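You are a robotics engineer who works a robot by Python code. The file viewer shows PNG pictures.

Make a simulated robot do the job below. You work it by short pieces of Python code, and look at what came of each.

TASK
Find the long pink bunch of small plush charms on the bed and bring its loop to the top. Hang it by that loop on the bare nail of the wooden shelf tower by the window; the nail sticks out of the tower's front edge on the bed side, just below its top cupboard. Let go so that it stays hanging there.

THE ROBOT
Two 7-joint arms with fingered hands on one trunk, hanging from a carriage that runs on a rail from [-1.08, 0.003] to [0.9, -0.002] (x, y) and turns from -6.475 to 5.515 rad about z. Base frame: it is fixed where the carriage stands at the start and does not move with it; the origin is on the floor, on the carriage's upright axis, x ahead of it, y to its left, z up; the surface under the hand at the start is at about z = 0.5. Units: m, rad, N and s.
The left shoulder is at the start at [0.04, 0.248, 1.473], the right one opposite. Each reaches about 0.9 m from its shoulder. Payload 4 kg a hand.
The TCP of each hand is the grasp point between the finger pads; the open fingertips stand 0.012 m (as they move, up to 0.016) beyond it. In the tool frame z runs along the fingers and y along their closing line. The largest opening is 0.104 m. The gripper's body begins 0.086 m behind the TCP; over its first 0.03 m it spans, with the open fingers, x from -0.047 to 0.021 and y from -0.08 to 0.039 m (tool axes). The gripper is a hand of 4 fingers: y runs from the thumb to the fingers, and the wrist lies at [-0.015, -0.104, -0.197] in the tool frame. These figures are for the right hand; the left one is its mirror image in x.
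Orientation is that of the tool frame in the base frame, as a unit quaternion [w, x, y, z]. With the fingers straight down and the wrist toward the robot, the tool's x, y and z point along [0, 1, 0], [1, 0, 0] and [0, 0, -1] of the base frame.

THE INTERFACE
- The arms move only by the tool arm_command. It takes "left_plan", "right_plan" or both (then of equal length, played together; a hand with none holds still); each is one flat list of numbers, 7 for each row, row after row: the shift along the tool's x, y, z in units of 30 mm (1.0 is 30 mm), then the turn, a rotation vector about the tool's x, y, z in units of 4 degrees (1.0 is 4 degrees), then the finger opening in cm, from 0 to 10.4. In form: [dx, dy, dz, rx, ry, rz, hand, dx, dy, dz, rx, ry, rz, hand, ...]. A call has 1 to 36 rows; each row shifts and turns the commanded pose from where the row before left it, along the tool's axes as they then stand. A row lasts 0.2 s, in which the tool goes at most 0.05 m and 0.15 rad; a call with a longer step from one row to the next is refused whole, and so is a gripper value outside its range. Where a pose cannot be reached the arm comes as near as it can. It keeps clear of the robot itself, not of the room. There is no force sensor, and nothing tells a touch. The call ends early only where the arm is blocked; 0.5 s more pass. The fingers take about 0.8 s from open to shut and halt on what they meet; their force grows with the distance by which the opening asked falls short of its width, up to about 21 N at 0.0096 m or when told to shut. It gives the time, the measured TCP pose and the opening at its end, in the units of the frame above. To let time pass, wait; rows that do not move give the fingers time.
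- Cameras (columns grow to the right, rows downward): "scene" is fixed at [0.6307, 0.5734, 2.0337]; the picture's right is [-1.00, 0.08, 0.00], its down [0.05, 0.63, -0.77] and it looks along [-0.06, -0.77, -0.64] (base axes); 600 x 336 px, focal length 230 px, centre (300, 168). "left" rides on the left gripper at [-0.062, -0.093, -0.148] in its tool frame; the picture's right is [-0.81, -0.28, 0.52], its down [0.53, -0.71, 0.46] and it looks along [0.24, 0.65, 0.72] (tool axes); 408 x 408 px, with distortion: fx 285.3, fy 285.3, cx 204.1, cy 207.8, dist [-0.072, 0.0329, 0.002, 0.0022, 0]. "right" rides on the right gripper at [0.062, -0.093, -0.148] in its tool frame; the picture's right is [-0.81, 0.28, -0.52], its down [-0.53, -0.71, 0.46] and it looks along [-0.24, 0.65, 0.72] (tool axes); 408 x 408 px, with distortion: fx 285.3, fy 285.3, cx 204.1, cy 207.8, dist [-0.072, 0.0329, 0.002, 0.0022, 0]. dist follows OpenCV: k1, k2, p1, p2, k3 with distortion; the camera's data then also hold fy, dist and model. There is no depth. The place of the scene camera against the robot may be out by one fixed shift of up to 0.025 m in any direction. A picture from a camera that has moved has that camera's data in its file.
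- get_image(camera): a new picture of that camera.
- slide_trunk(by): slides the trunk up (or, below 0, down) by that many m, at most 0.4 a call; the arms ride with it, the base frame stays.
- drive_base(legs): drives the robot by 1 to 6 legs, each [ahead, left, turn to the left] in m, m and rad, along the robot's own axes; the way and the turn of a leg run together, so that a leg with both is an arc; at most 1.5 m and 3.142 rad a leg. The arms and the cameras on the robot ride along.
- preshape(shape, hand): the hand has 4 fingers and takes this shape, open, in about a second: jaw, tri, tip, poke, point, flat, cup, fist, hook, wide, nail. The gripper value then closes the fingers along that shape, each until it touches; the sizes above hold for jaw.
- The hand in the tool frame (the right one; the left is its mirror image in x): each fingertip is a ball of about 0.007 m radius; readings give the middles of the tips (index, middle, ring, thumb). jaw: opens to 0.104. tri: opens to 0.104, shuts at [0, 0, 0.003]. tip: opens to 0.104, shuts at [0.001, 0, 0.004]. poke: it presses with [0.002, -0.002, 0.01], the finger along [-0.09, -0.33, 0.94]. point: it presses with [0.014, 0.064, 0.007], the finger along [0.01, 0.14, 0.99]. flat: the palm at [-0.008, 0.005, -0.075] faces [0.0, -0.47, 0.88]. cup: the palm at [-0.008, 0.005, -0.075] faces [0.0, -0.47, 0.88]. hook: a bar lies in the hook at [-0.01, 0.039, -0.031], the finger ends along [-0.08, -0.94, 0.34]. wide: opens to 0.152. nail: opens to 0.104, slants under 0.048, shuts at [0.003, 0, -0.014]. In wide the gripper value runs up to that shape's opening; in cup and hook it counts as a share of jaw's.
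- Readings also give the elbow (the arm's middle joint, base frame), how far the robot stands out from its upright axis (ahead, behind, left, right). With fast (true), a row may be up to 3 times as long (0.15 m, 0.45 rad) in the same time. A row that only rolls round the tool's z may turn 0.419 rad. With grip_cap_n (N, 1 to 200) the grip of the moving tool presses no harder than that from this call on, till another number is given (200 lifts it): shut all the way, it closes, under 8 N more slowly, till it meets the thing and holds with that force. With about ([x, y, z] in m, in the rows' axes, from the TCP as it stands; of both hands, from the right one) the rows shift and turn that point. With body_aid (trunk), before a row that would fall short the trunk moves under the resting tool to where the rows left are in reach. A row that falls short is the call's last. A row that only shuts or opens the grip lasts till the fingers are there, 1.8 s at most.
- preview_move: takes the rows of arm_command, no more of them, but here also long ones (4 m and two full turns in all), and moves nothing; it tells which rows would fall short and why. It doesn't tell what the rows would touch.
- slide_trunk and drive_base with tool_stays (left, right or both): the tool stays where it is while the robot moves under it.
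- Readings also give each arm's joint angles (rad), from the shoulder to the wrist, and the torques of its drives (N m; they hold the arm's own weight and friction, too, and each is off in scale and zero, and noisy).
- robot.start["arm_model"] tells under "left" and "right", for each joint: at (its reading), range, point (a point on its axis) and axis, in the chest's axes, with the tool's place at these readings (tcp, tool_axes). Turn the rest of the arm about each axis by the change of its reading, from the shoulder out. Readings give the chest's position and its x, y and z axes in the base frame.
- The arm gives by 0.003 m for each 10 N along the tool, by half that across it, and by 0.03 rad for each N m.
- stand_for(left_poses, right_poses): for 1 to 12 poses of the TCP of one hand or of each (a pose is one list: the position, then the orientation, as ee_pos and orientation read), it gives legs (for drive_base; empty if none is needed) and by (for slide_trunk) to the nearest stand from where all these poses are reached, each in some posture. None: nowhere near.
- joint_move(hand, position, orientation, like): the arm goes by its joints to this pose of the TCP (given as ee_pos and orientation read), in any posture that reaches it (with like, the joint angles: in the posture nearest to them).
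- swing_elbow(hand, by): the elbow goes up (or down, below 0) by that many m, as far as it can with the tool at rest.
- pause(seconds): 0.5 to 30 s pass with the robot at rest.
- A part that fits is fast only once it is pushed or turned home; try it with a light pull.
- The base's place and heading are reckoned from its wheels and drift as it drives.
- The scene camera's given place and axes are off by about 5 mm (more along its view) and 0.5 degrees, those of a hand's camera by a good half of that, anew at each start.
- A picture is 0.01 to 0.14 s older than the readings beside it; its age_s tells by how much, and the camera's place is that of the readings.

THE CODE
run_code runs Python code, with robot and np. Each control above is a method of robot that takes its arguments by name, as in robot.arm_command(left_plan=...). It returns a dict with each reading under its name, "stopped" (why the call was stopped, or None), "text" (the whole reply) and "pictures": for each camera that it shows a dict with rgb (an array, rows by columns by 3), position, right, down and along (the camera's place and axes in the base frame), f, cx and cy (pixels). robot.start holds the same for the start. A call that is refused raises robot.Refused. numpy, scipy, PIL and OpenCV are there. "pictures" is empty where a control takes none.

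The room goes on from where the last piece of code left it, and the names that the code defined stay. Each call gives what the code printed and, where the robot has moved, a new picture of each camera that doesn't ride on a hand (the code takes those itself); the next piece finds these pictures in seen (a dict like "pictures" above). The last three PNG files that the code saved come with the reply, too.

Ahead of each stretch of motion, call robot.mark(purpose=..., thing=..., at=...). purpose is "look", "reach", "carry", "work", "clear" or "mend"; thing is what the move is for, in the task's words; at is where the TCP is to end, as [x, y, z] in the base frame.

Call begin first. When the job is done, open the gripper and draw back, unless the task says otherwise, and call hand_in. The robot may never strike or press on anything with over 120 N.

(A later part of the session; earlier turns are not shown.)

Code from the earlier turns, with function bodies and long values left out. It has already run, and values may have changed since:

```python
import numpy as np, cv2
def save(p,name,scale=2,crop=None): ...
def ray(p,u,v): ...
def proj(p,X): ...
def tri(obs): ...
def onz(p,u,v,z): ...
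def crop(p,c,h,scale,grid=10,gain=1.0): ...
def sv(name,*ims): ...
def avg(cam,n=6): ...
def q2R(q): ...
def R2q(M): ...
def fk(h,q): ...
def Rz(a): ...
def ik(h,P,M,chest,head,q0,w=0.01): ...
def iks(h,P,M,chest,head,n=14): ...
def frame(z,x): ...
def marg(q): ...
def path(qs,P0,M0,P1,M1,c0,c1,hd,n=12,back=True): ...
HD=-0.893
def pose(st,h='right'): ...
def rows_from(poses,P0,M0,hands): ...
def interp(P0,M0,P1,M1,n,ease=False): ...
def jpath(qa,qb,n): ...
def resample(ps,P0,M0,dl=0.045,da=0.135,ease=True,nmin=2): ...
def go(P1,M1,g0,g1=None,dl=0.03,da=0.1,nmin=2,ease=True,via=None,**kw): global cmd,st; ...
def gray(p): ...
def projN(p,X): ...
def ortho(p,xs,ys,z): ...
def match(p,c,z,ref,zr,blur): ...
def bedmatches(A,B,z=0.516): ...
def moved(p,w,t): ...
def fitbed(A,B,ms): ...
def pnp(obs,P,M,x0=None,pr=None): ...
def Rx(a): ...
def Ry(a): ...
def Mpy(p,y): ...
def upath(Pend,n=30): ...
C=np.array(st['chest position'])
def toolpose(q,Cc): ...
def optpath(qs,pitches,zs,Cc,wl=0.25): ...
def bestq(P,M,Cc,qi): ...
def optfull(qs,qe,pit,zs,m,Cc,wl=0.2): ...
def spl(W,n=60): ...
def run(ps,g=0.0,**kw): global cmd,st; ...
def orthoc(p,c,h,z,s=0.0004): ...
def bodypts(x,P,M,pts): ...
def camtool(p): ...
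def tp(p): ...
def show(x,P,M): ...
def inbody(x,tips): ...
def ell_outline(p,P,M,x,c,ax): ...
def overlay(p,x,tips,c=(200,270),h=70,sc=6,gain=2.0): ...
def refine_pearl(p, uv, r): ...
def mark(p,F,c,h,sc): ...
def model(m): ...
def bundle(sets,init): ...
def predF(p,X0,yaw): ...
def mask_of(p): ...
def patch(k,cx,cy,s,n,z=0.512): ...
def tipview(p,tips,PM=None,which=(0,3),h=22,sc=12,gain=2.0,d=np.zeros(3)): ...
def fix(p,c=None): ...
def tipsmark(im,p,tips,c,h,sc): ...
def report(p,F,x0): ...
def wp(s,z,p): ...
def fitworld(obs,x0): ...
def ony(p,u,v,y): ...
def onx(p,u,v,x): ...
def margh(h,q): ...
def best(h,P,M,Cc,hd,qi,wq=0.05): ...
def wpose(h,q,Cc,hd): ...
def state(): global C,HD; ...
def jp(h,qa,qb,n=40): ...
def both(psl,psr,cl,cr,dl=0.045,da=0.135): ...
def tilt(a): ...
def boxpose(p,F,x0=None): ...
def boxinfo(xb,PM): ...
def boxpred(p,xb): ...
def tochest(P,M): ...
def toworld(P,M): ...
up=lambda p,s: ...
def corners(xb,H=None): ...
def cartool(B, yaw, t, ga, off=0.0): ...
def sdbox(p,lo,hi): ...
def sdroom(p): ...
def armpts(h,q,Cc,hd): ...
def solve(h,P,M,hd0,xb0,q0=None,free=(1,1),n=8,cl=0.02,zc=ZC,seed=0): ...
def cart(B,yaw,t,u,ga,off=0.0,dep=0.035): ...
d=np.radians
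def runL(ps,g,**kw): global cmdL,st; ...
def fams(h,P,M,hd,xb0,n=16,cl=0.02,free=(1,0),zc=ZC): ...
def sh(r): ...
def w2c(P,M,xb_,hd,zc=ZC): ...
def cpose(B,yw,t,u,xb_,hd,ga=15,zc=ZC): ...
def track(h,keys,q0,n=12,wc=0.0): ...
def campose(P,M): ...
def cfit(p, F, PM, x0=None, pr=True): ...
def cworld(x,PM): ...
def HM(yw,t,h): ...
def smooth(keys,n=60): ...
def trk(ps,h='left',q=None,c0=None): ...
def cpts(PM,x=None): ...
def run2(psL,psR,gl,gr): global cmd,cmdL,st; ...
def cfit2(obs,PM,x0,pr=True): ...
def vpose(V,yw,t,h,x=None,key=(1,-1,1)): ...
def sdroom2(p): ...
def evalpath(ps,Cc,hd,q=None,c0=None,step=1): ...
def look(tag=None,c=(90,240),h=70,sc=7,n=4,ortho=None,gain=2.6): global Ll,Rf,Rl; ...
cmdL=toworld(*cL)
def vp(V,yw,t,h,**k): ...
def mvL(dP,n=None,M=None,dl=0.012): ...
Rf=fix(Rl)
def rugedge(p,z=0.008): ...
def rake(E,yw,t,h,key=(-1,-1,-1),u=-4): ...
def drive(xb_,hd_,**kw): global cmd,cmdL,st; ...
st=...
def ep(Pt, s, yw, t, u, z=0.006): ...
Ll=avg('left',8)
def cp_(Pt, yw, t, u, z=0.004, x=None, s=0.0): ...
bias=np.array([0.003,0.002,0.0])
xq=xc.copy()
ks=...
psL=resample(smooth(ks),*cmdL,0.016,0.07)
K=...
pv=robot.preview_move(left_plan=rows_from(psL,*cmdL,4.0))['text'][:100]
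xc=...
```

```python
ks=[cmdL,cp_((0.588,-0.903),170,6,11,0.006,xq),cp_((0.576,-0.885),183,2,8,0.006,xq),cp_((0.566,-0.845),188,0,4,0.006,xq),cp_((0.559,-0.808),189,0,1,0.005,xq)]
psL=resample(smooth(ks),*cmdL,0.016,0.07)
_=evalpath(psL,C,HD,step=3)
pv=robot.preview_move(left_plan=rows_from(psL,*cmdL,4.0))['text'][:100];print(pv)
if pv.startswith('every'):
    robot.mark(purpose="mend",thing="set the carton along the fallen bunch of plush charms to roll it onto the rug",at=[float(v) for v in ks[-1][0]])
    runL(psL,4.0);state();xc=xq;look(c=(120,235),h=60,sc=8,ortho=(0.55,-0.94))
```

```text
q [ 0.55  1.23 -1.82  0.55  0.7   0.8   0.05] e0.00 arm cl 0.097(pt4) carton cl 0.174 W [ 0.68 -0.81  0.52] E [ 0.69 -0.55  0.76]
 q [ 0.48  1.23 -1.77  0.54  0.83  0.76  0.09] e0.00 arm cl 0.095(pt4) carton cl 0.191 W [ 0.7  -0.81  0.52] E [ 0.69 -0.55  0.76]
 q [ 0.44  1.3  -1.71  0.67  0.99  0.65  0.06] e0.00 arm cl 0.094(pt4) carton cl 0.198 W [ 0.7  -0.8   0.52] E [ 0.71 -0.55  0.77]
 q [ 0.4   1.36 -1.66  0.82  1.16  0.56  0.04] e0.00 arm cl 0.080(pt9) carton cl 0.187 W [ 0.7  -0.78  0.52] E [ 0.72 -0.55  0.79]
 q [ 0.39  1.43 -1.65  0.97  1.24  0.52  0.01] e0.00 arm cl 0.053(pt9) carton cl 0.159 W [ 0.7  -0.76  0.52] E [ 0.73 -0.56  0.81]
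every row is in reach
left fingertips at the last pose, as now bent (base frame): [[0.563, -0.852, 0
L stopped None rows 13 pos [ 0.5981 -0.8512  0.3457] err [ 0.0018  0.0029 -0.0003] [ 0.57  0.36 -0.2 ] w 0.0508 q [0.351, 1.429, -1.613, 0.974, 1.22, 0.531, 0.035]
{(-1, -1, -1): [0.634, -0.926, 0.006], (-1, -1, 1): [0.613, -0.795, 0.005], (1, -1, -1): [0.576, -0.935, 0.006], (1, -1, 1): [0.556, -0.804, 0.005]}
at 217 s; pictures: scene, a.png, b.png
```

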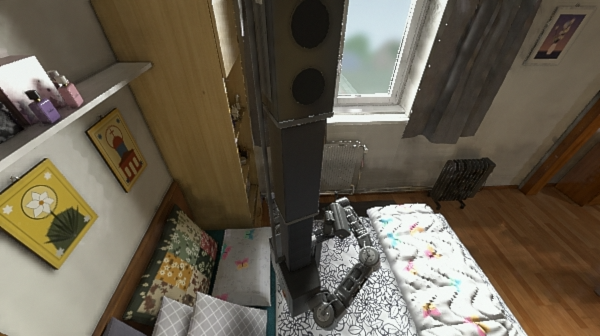

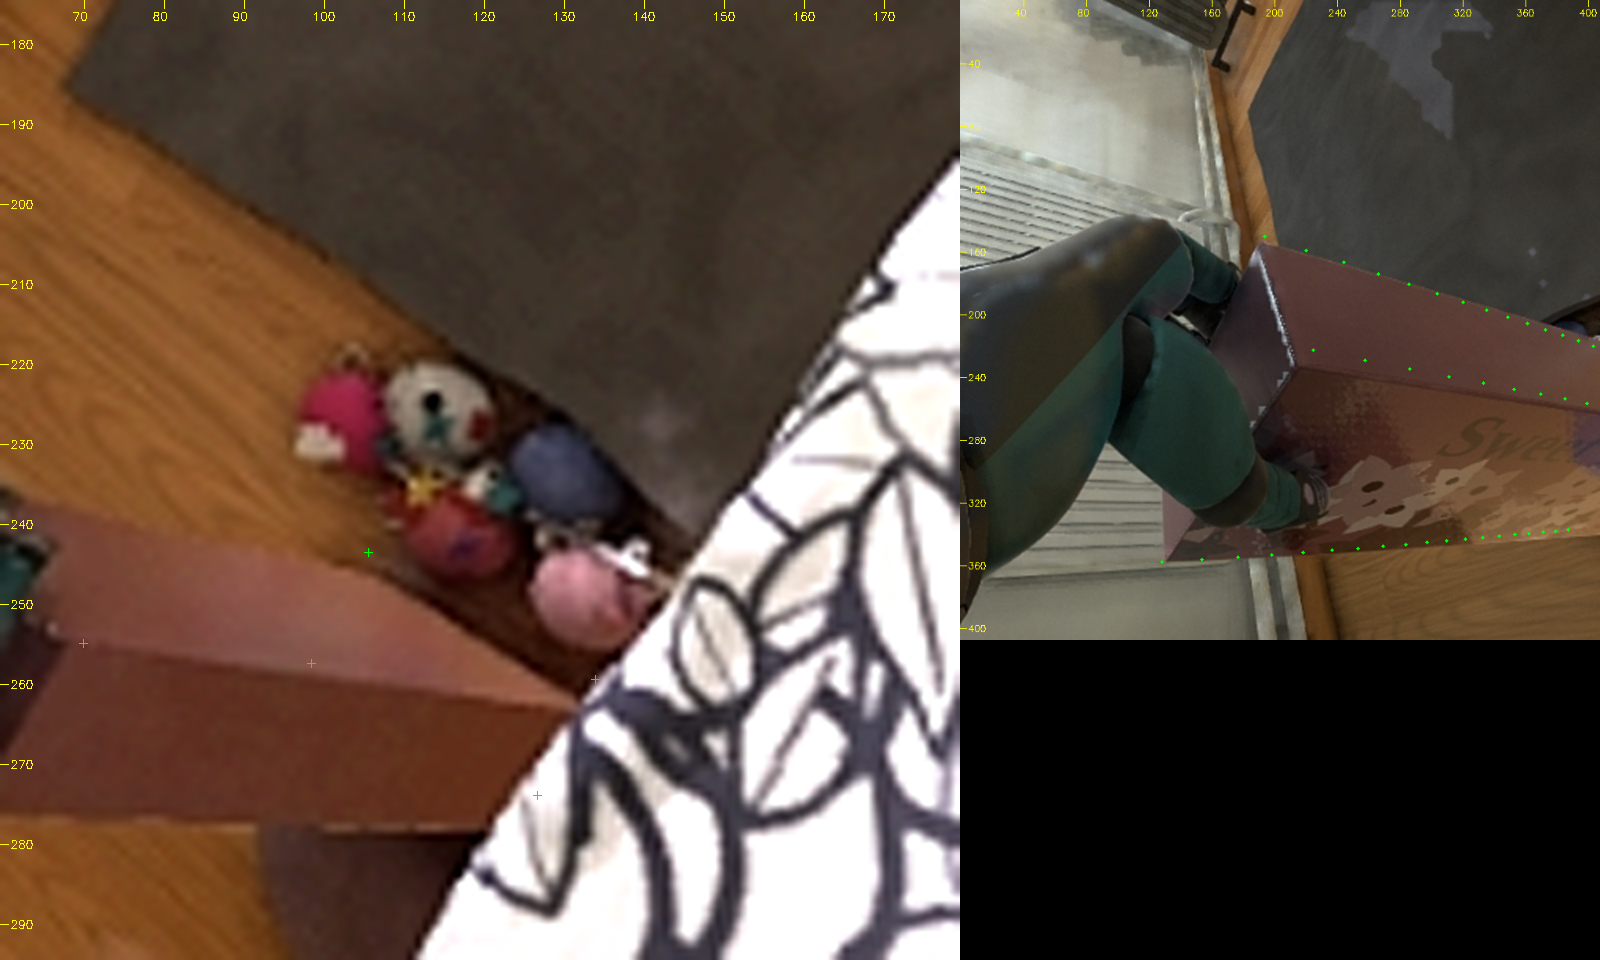

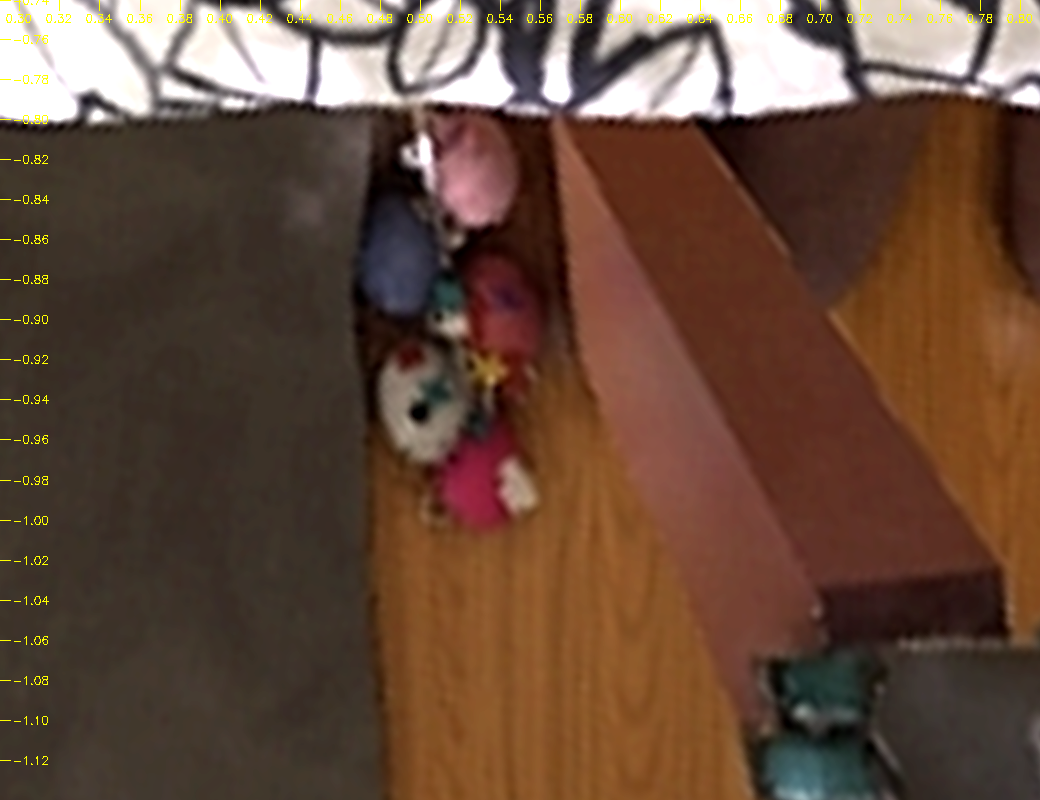

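```python
xc=cfit2([(Ll,{(1,1,1):(190,154),(-1,1,1):(214.5,232),(-1,1,-1):(130.5,357)},0.6),(Rf,{(1,-1,1):(132.5,263.5),(1,-1,-1):(106,246.5),(1,1,1):(66.5,254.5)},1)],pose(st,'left'),xc)
K,Mc=cworld(xc,pose(st,'left'));print({k:v.round(3).tolist() for k,v in K.items()})
bc=np.mean([v for k,v in K.items() if k[1]==-1],0);yw=np.degrees(np.arctan2(Mc[1,1],Mc[0,1]))%360;print(bc,yw,Mc[:,2])
```

```text
depth 0.0297 off -0.0139 ga 30.2 rx 4.7 rz -1.5 y -0.0028 res [ 0.1  1.1  0.1 -0.2 -1.5  0.2  1.5  0.1  0.4  0.3  2.   0.4]
{(-1, -1, -1): [0.642, -0.919, 0.005], (-1, -1, 1): [0.625, -0.786, 0.008], (-1, 1, -1): [0.634, -0.929, 0.374], (-1, 1, 1): [0.617, -0.796, 0.377], (1, -1, -1): [0.584, -0.926, 0.003], (1, -1, 1): [0.567, -0.794, 0.007], (1, 1, -1): [0.576, -0.936, 0.373], (1, 1, 1): [0.559, -0.804, 0.376]}
[ 0.6048 -0.8561  0.0058] 187.20599264946912 [ 0.0226  0.0273 -0.9994]
at 217 s; pictures: none, as the robot has not moved
```

```python
bias=pose(st,'left')[0]-cmdL[0];print(bias)
xn=np.array([0.038,-0.010,d(26),0,0,0]);Mn=HM(187,0,26)
Kn,_=cworld(xn,(np.zeros(3),Mn));Pn=np.r_[bc[:2],0]-np.mean([v for k,v in Kn.items() if k[1]==-1],0)-bias
k0=(cmdL[0]+[0.001,0,-0.004],cmdL[1]);print(cmdL[0],Pn)
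mid=interp(*k0,Pn,Mn,3)
psL=[k0,k0,k0]+mid+[mid[-1]]*2
robot.mark(purpose="mend",thing="re-seat the carton in the grip",at=[float(v) for v in Pn])
runL(psL,[4.0,4.0,6.8,6.8,6.8,6.8,6.8,4.0]);state();xc=xn.copy();look(c=(120,235),h=60,sc=8,ortho=(0.55,-0.94))
print(st['left_fingertips'])
```

```text
[ 0.0018  0.0029 -0.0003]
[ 0.5963 -0.8541  0.346 ] [ 0.6018 -0.8491  0.3317]
L stopped None rows 8 pos [ 0.6038 -0.8473  0.3316] err [ 0.002   0.0018 -0.0001] [ 0.37  0.35 -0.17] w 0.0506 q [0.382, 1.403, -1.639, 0.935, 1.082, 0.482, 0.19]
{(-1, -1, -1): [0.64, -0.918, -0.0], (-1, -1, 1): [0.624, -0.785, 0.0], (1, -1, -1): [0.582, -0.925, -0.0], (1, -1, 1): [0.566, -0.792, 0.001]}
[[-0.0059, 0.0341, 0.0034], [0.011, 0.0336, 0.0039], [0.0278, 0.0348, 0.0004], [-0.0002, -0.0347, 0.0033]]
at 221 s; pictures: scene, a.png, b.png
```

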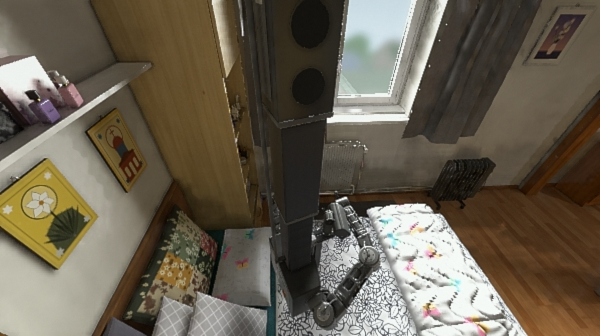

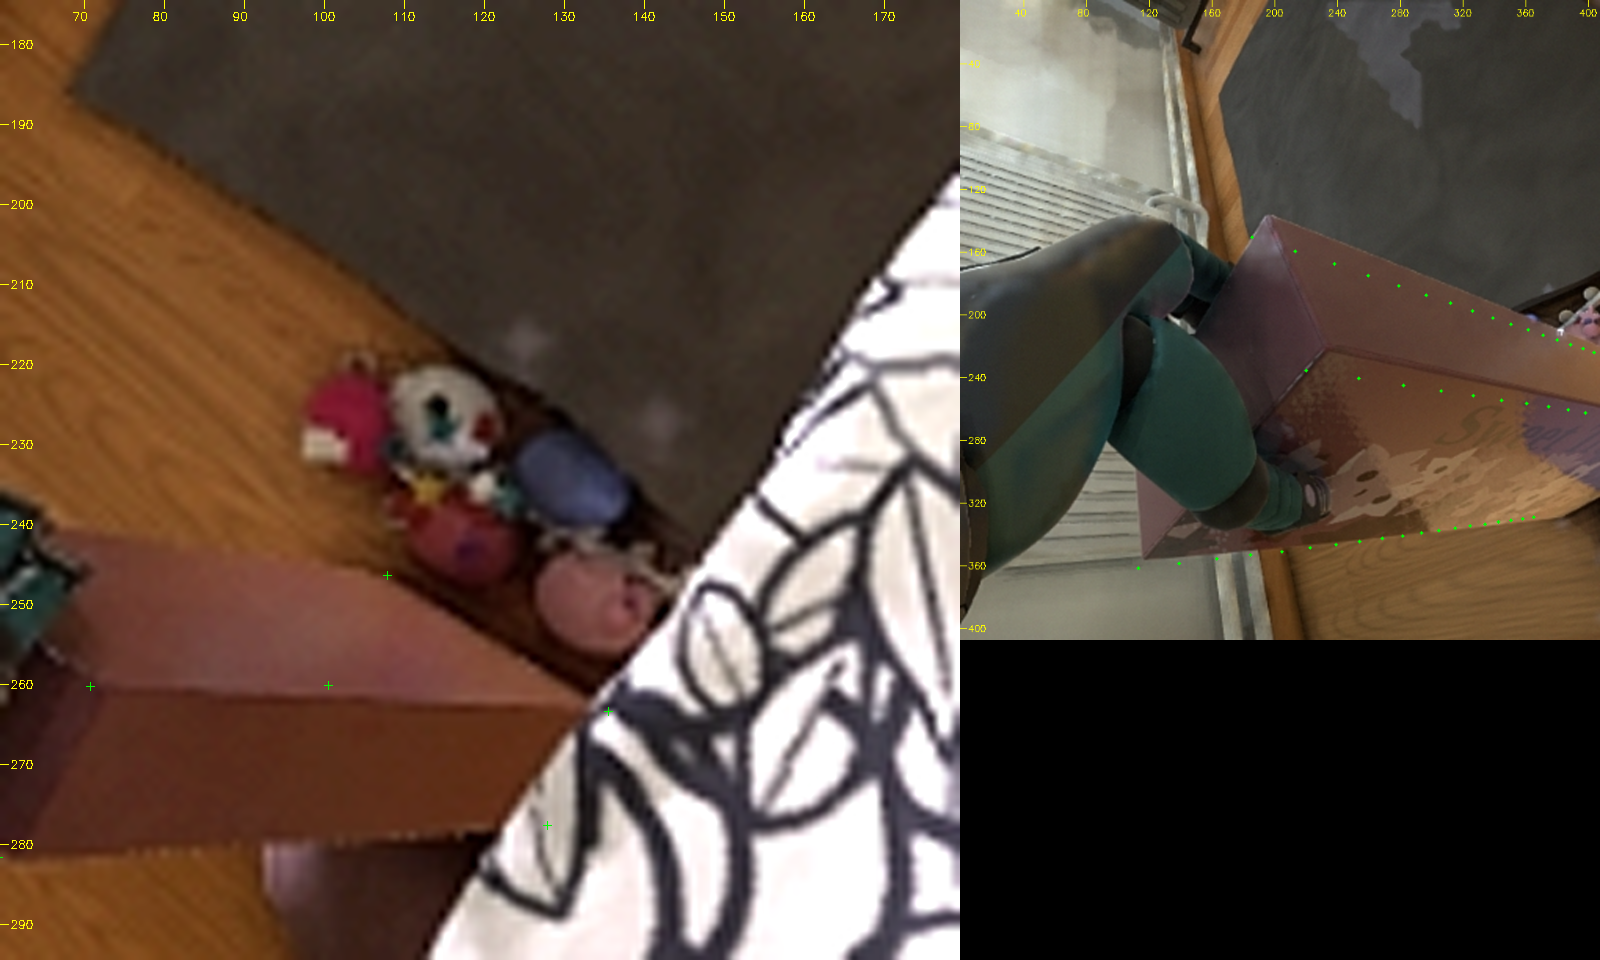

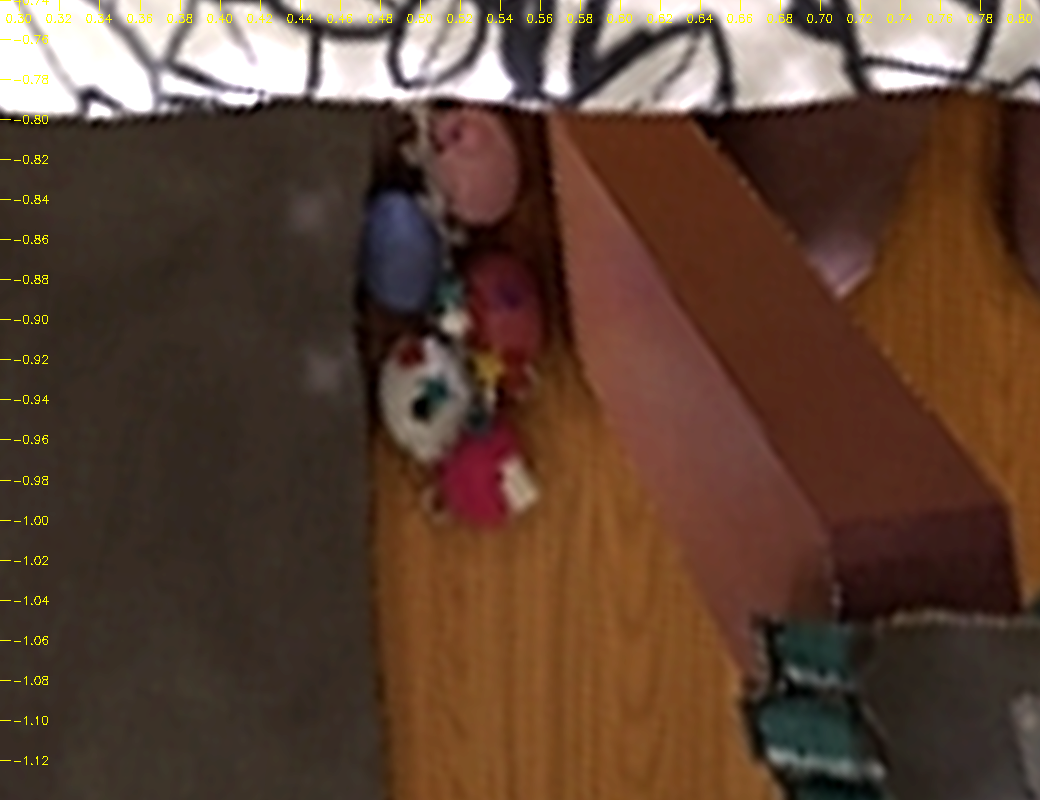

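```python
xc=cfit2([(Ll,{(1,1,1):(198,136.5),(-1,1,1):(233.5,221.5),(-1,1,-1):(118,355.5),(-1,-1,-1):(379,332)},0.6),(Rf,{(1,-1,-1):(108,246.2),(1,1,1):(71.5,260)},1)],pose(st,'left'),xc)
K,Mc=cworld(xc,pose(st,'left'));print({k:v.round(3).tolist() for k,v in K.items() if k[1]==-1})
# 2D roll model: X forward, Z up
A_,B_=0.021,0.014
def sup(phi,n):
    c,s=np.cos(phi),np.sin(phi);Rm=np.array([[c,s],[-s,c]]);m=Rm.T@n;p=np.array([A_**2*m[0],B_**2*m[1]])/np.hypot(A_*m[0],B_*m[1]);return Rm@p,Rm
cen=np.array([0,0.014]);E=np.array([0.0247,0.006]);face=np.zeros(2);phi=0;zedge=0.003
for i in range(100):
    best_=None
    for a in np.radians(np.arange(-90,1,0.5)):
        n=np.array([np.cos(a),np.sin(a)]);p,Rm=sup(phi,n);g=(E-0.006*n-(cen+p))@n
        if best_ is None or g>best_[0]: best_=(g,cen+p)
    ps_=best_[1];pc=cen+Rm@[-0.045,0]+sup(phi,np.array([-1,0]))[0]
    if i%10==0: print(i,'face fwd %.3f up %.3f'%tuple(face),'contact above edge %.3f'%(pc[1]-face[1]-zedge),'lever',(pc-ps_).round(3),'com behind pivot %.3f'%(ps_[0]-(cen+Rm@[-0.0225,0])[0]))
    rot=lambda r:np.array([r[1],-r[0]])*d(1)
    face=face+rot(pc-ps_);cen=cen+rot(cen-ps_);phi+=d(1)
```

```text
depth 0.0367 off -0.0031 ga 24.7 rx 0.8 rz -0.2 y -0.0010 res [-0.8  1.7  0.5 -0.4 -1.2 -0.2  0.4 -1.2 -0.7  1.   2.7  1.2]
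{(-1, -1, -1): [0.644, -0.918, 0.0], (-1, -1, 1): [0.627, -0.786, -0.002], (1, -1, -1): [0.586, -0.925, -0.0], (1, -1, 1): [0.569, -0.793, -0.002]}
0 face fwd 0.000 up 0.000 contact above edge 0.011 lever [-0.086  0.005] com behind pivot 0.042
10 face fwd 0.002 up 0.015 contact above edge 0.009 lever [-0.084  0.018] com behind pivot 0.041
20 face fwd 0.006 up 0.029 contact above edge 0.008 lever [-0.08  0.03] com behind pivot 0.039
30 face fwd 0.012 up 0.043 contact above edge 0.006 lever [-0.075  0.041] com behind pivot 0.036
40 face fwd 0.020 up 0.055 contact above edge 0.003 lever [-0.067  0.051] com behind pivot 0.031
50 face fwd 0.029 up 0.066 contact above edge 0.001 lever [-0.058  0.059] com behind pivot 0.026
60 face fwd 0.040 up 0.076 contact above edge -0.003 lever [-0.048  0.064] com behind pivot 0.021
70 face fwd 0.052 up 0.083 contact above edge -0.007 lever [-0.037  0.067] com behind pivot 0.014
80 face fwd 0.064 up 0.089 contact above edge -0.012 lever [-0.026  0.068] com behind pivot 0.008
90 face fwd 0.075 up 0.092 contact above edge -0.017 lever [-0.015  0.066] com behind pivot 0.001
at 221 s; pictures: none, as the robot has not moved
```

```python
nv=np.array([np.cos(d(188)),np.sin(d(188)),0]);P0=cmdL[0].copy();M0=Rz(d(3))@cmdL[1]
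W_=[(0.006,0.003),(0.015,0.003),(0.023,0.003),(0.028,0.008),(0.032,0.018),(0.037,0.029),(0.043,0.040),(0.051,0.051),(0.061,0.061),(0.073,0.068),(0.087,0.070),(0.102,0.069),(0.117,0.066),(0.130,0.064),(0.138,0.064)]
psL=[(P0+nv*f_+[0,0,z_],M0) for f_,z_ in W_]
_=evalpath(psL,C,HD,step=5)
robot.mark(purpose="mend",thing="roll the fallen bunch of plush charms over onto the rug",at=[float(v) for v in psL[-1][0]])
runL(psL,4.0);state();look(c=(130,220),h=60,sc=8,ortho=(0.5,-0.94))
```

```text
q [ 0.39  1.42 -1.61  0.98  1.15  0.41  0.14] e0.00 arm cl 0.050(pt9) carton cl 0.147 W [ 0.69 -0.76  0.52] E [ 0.73 -0.56  0.8 ]
 q [ 0.47  1.47 -1.59  1.06  1.07  0.31  0.17] e0.00 arm cl 0.054(pt9) carton cl 0.151 W [ 0.65 -0.76  0.54] E [ 0.73 -0.56  0.82]
 q [ 0.62  1.52 -1.56  1.16  0.71  0.16  0.47] e0.00 arm cl 0.065(pt9) carton cl 0.158 W [ 0.61 -0.77  0.59] E [ 0.73 -0.56  0.84]
L stopped None rows 15 pos [ 0.4667 -0.8646  0.3956] err [ 0.0016  0.0037 -0.0001] [ 0.46  0.41 -0.09] w 0.0502 q [0.815, 1.422, -1.688, 1.072, 0.311, 0.119, 0.876]
{(-1, -1, -1): [0.51, -0.932, 0.064], (-1, -1, 1): [0.487, -0.801, 0.062], (1, -1, -1): [0.452, -0.943, 0.064], (1, -1, 1): [0.429, -0.811, 0.062]}
at 224 s; pictures: scene, a.png, b.png
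```

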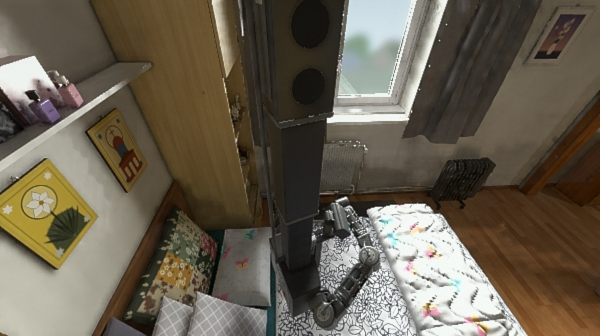

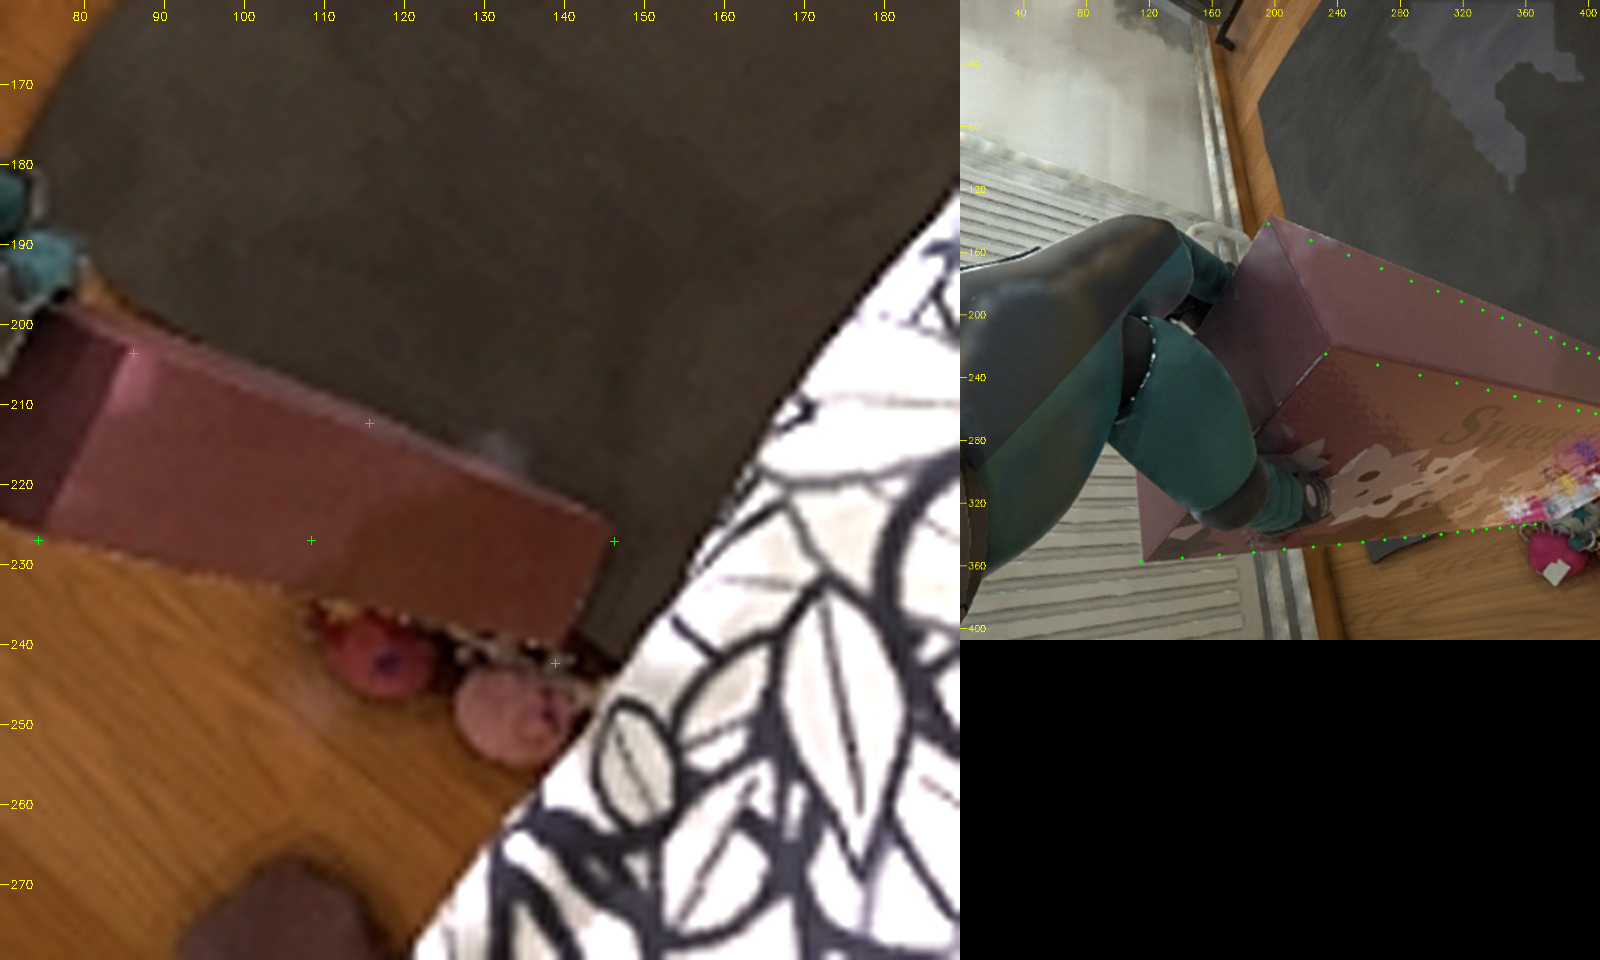

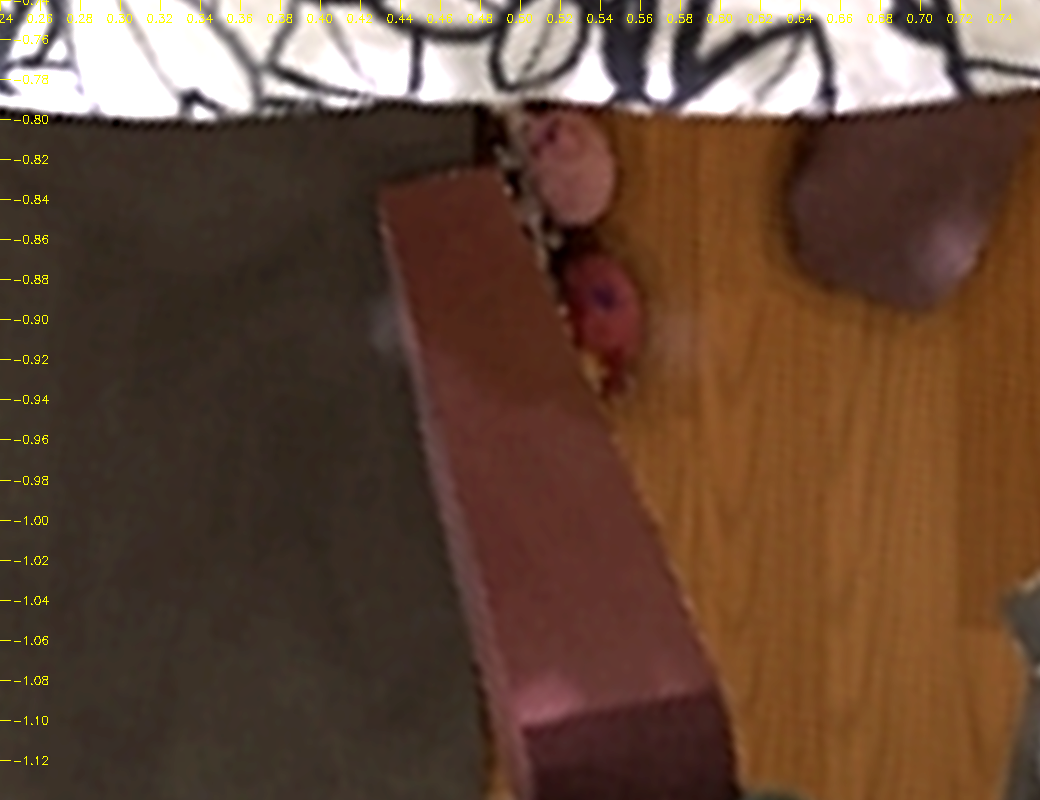

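```python
W_=[(0.11,0.066),(0.075,0.064),(0.04,0.058),(0.018,0.044),(0.010,0.025),(0.010,0.010),(0.014,0.003),(0.022,0.003),(0.030,0.003),(0.037,0.003)]
psL=[(P0+nv*f_+[0,0,z_],M0) for f_,z_ in W_]
runL(psL,4.0);state();look(c=(125,235),h=50,sc=10,ortho=(0.5,-0.94));print(st['left_joint torques'])
```

```text
L stopped None rows 10 pos [ 0.5676 -0.8516  0.3347] err [ 0.0025  0.0026 -0.    ] [ 0.67 -0.03  0.09] w 0.0502 q [0.468, 1.382, -1.627, 0.949, 1.063, 0.353, 0.211]
{(-1, -1, -1): [0.614, -0.918, 0.003], (-1, -1, 1): [0.59, -0.787, 0.002], (1, -1, -1): [0.556, -0.928, 0.002], (1, -1, 1): [0.532, -0.797, 0.001]}
[7.1, 20.46, 5.05, -3.99, 0.49, 1.15, 0.21]
at 227 s; pictures: scene, a.png, b.png
```

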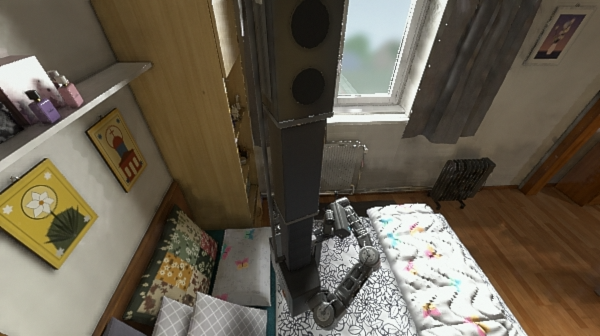

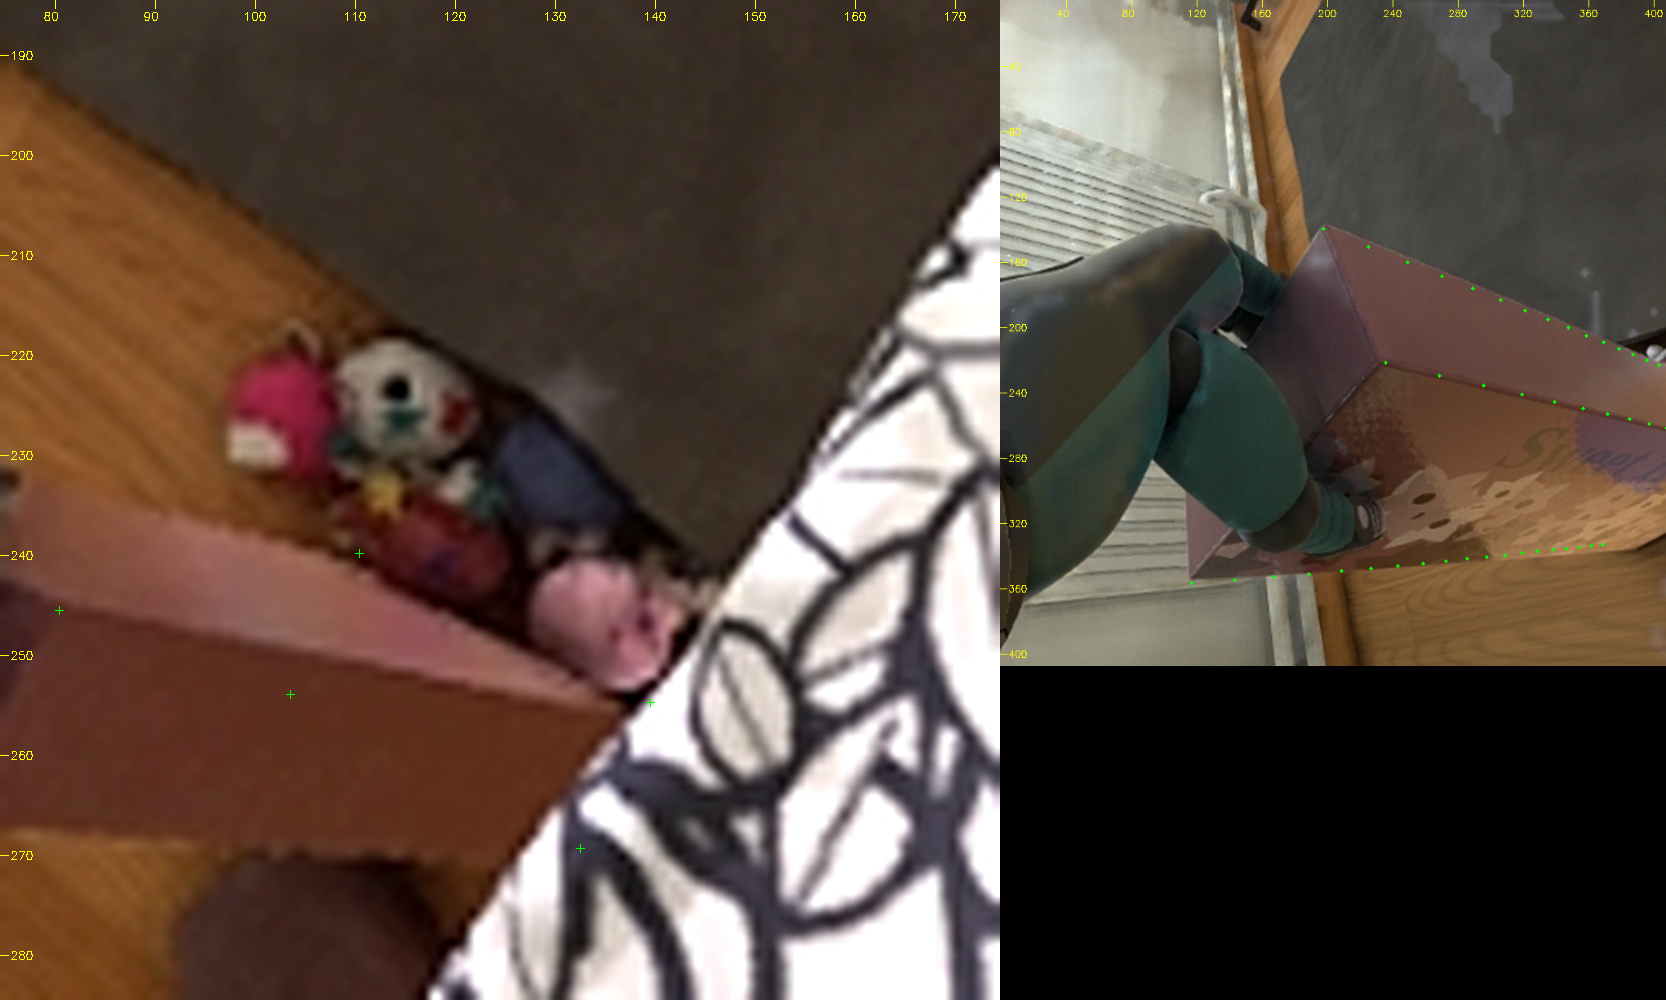

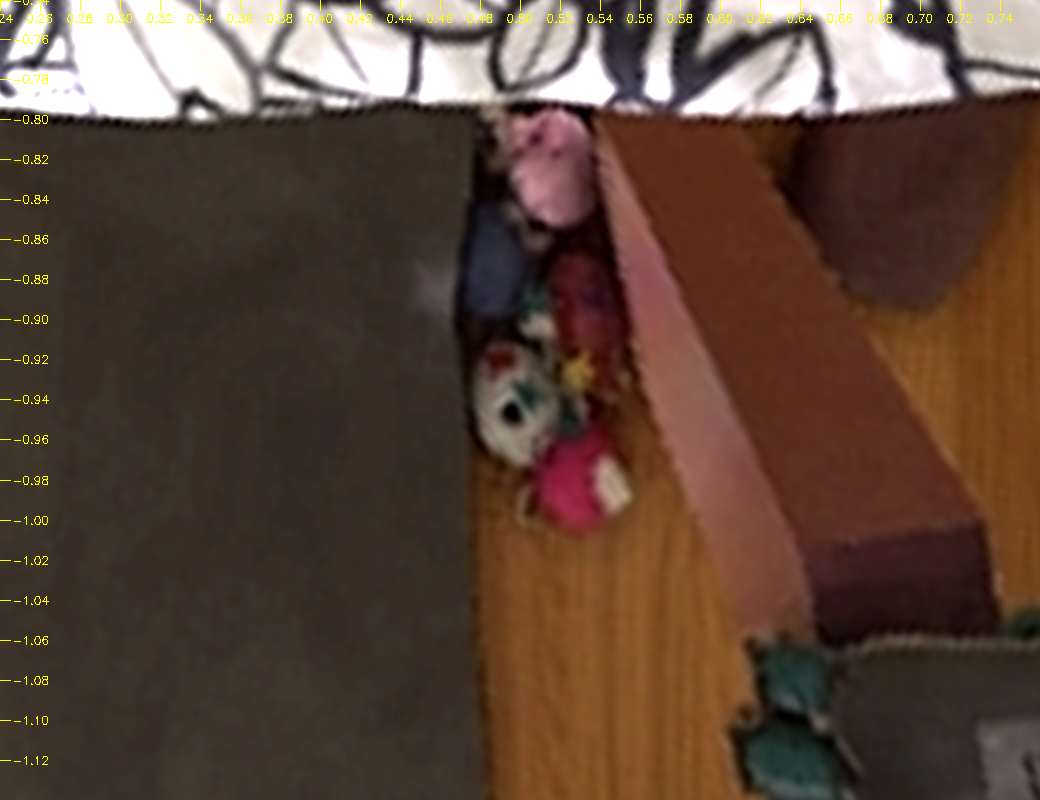

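```python
P1=cmdL[0].copy()
W1=[(0.004,0.004),(0.008,0.012),(0.013,0.022),(0.018,0.031)]
W2=[(0.025,0.042),(0.034,0.053),(0.045,0.062),(0.057,0.068),(0.071,0.070),(0.086,0.068),(0.10,0.065),(0.112,0.064)]
runL([(P1+nv*f_+[0,0,z_],M0) for f_,z_ in W1],4.0)
Rm1=avg('right',1)
runL([(P1+nv*f_+[0,0,z_],M0) for f_,z_ in W2],4.0);state()
sv('c.png',crop(Rm1,(125,235),40,12,grid=10,gain=2.6))
look(c=(130,220),h=60,sc=8,ortho=(0.5,-0.94))
```

```text
L stopped None rows 4 pos [ 0.5493 -0.8533  0.3667] err [0.002  0.0034 0.001 ] [0.38 0.36 0.08] w 0.0502 q [0.518, 1.463, -1.592, 1.066, 1.014, 0.276, 0.223]
L stopped None rows 8 pos [ 0.4561 -0.8671  0.3998] err [0.0019 0.0027 0.0011] [ 0.38  0.33 -0.08] w 0.05 q [0.932, 1.398, -1.812, 1.051, 0.304, 0.115, 0.906]
{(-1, -1, -1): [0.5, -0.935, 0.068], (-1, -1, 1): [0.476, -0.804, 0.066], (1, -1, -1): [0.442, -0.945, 0.068], (1, -1, 1): [0.419, -0.814, 0.066]}
at 231 s; pictures: scene, c.png, a.png, b.png
```

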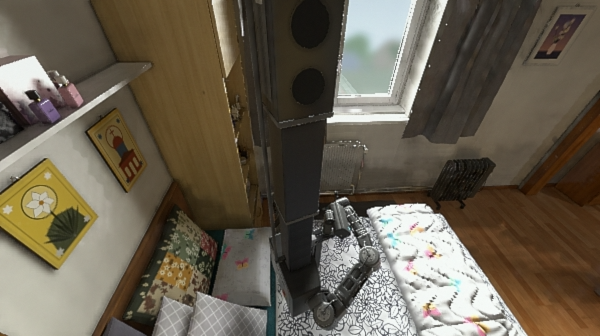

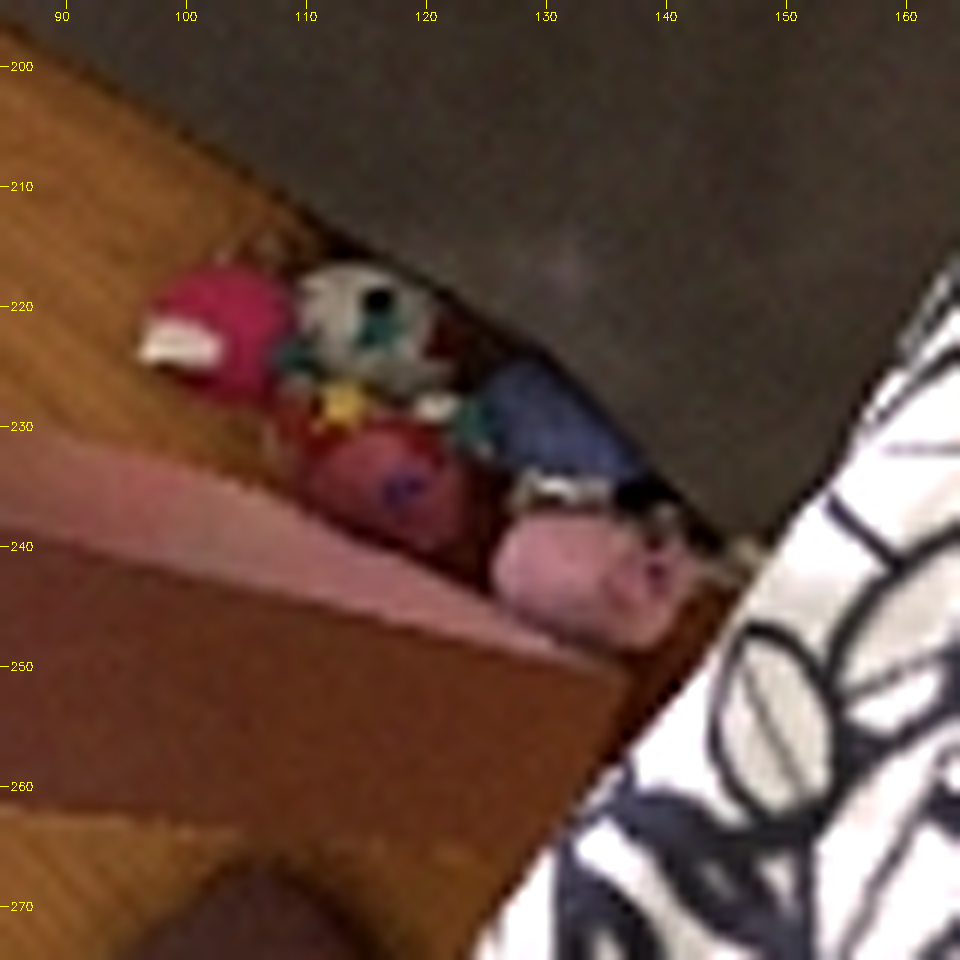

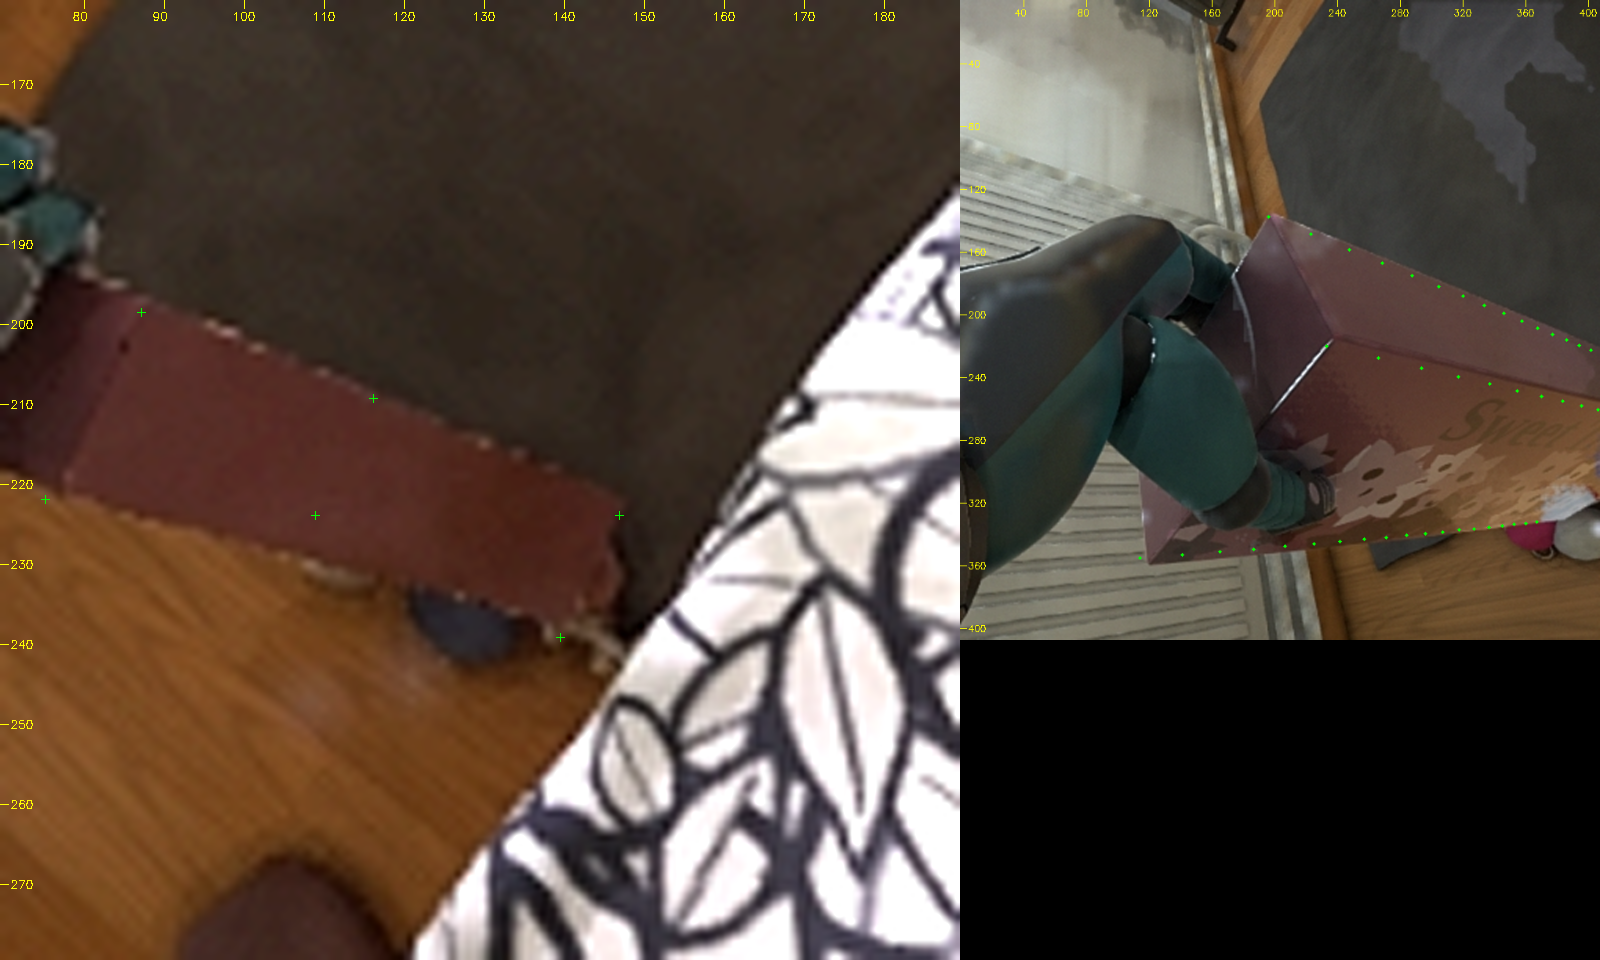

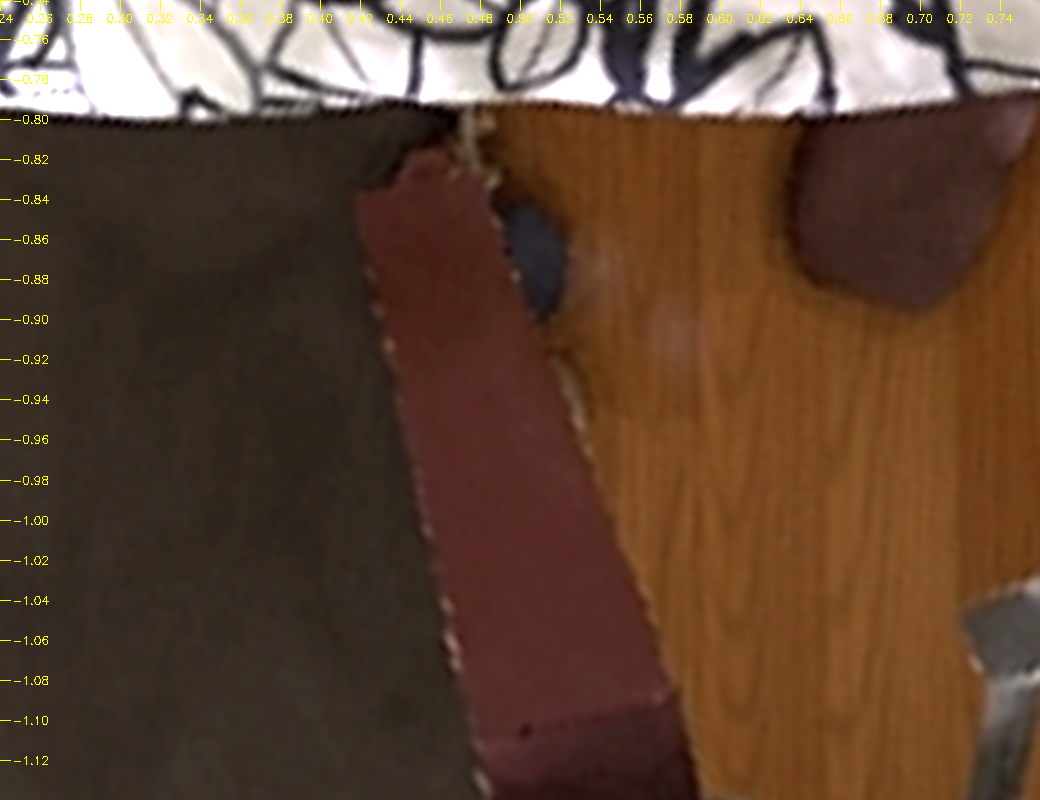

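```python
W_=[(0.09,0.066),(0.055,0.064),(0.02,0.056),(0.0,0.04),(-0.008,0.02),(-0.008,0.006),(-0.006,0.001)]
sv_=np.array([0.139,-0.99,0])
psL=[(P1+nv*f_+sv_*0.03*min(1,i/3)+[0,0,z_],M0) for i,(f_,z_) in enumerate(W_)]
_=evalpath(psL,C,HD,step=3)
runL(psL,4.0);state();look(c=(125,230),h=45,sc=11,ortho=(0.5,-0.94),n=8)
```

```text
q [ 0.83  1.44 -1.72  1.08  0.39  0.12  0.8 ] e0.00 arm cl 0.070(pt9) carton cl 0.164 W [ 0.57 -0.78  0.58] E [ 0.71 -0.56  0.83]
 q [ 0.54  1.43 -1.63  0.92  0.78  0.36  0.48] e0.00 arm cl 0.084(pt9) carton cl 0.181 W [ 0.66 -0.79  0.56] E [ 0.72 -0.56  0.82]
 q [ 0.48  1.29 -1.64  0.73  0.83  0.43  0.47] e0.00 arm cl 0.083(pt9) carton cl 0.180 W [ 0.67 -0.79  0.52] E [ 0.7  -0.55  0.78]
L stopped None rows 7 pos [ 0.5756 -0.8785  0.3361] err [0.0004 0.0046 0.0004] [ 0.38  0.33 -0.08] w 0.0497 q [0.424, 1.306, -1.571, 0.749, 0.815, 0.429, 0.466]
{(-1, -1, -1): [0.619, -0.947, 0.005], (-1, -1, 1): [0.596, -0.815, 0.003], (1, -1, -1): [0.562, -0.957, 0.004], (1, -1, 1): [0.539, -0.826, 0.002]}
at 233 s; pictures: scene, a.png, b.png
```

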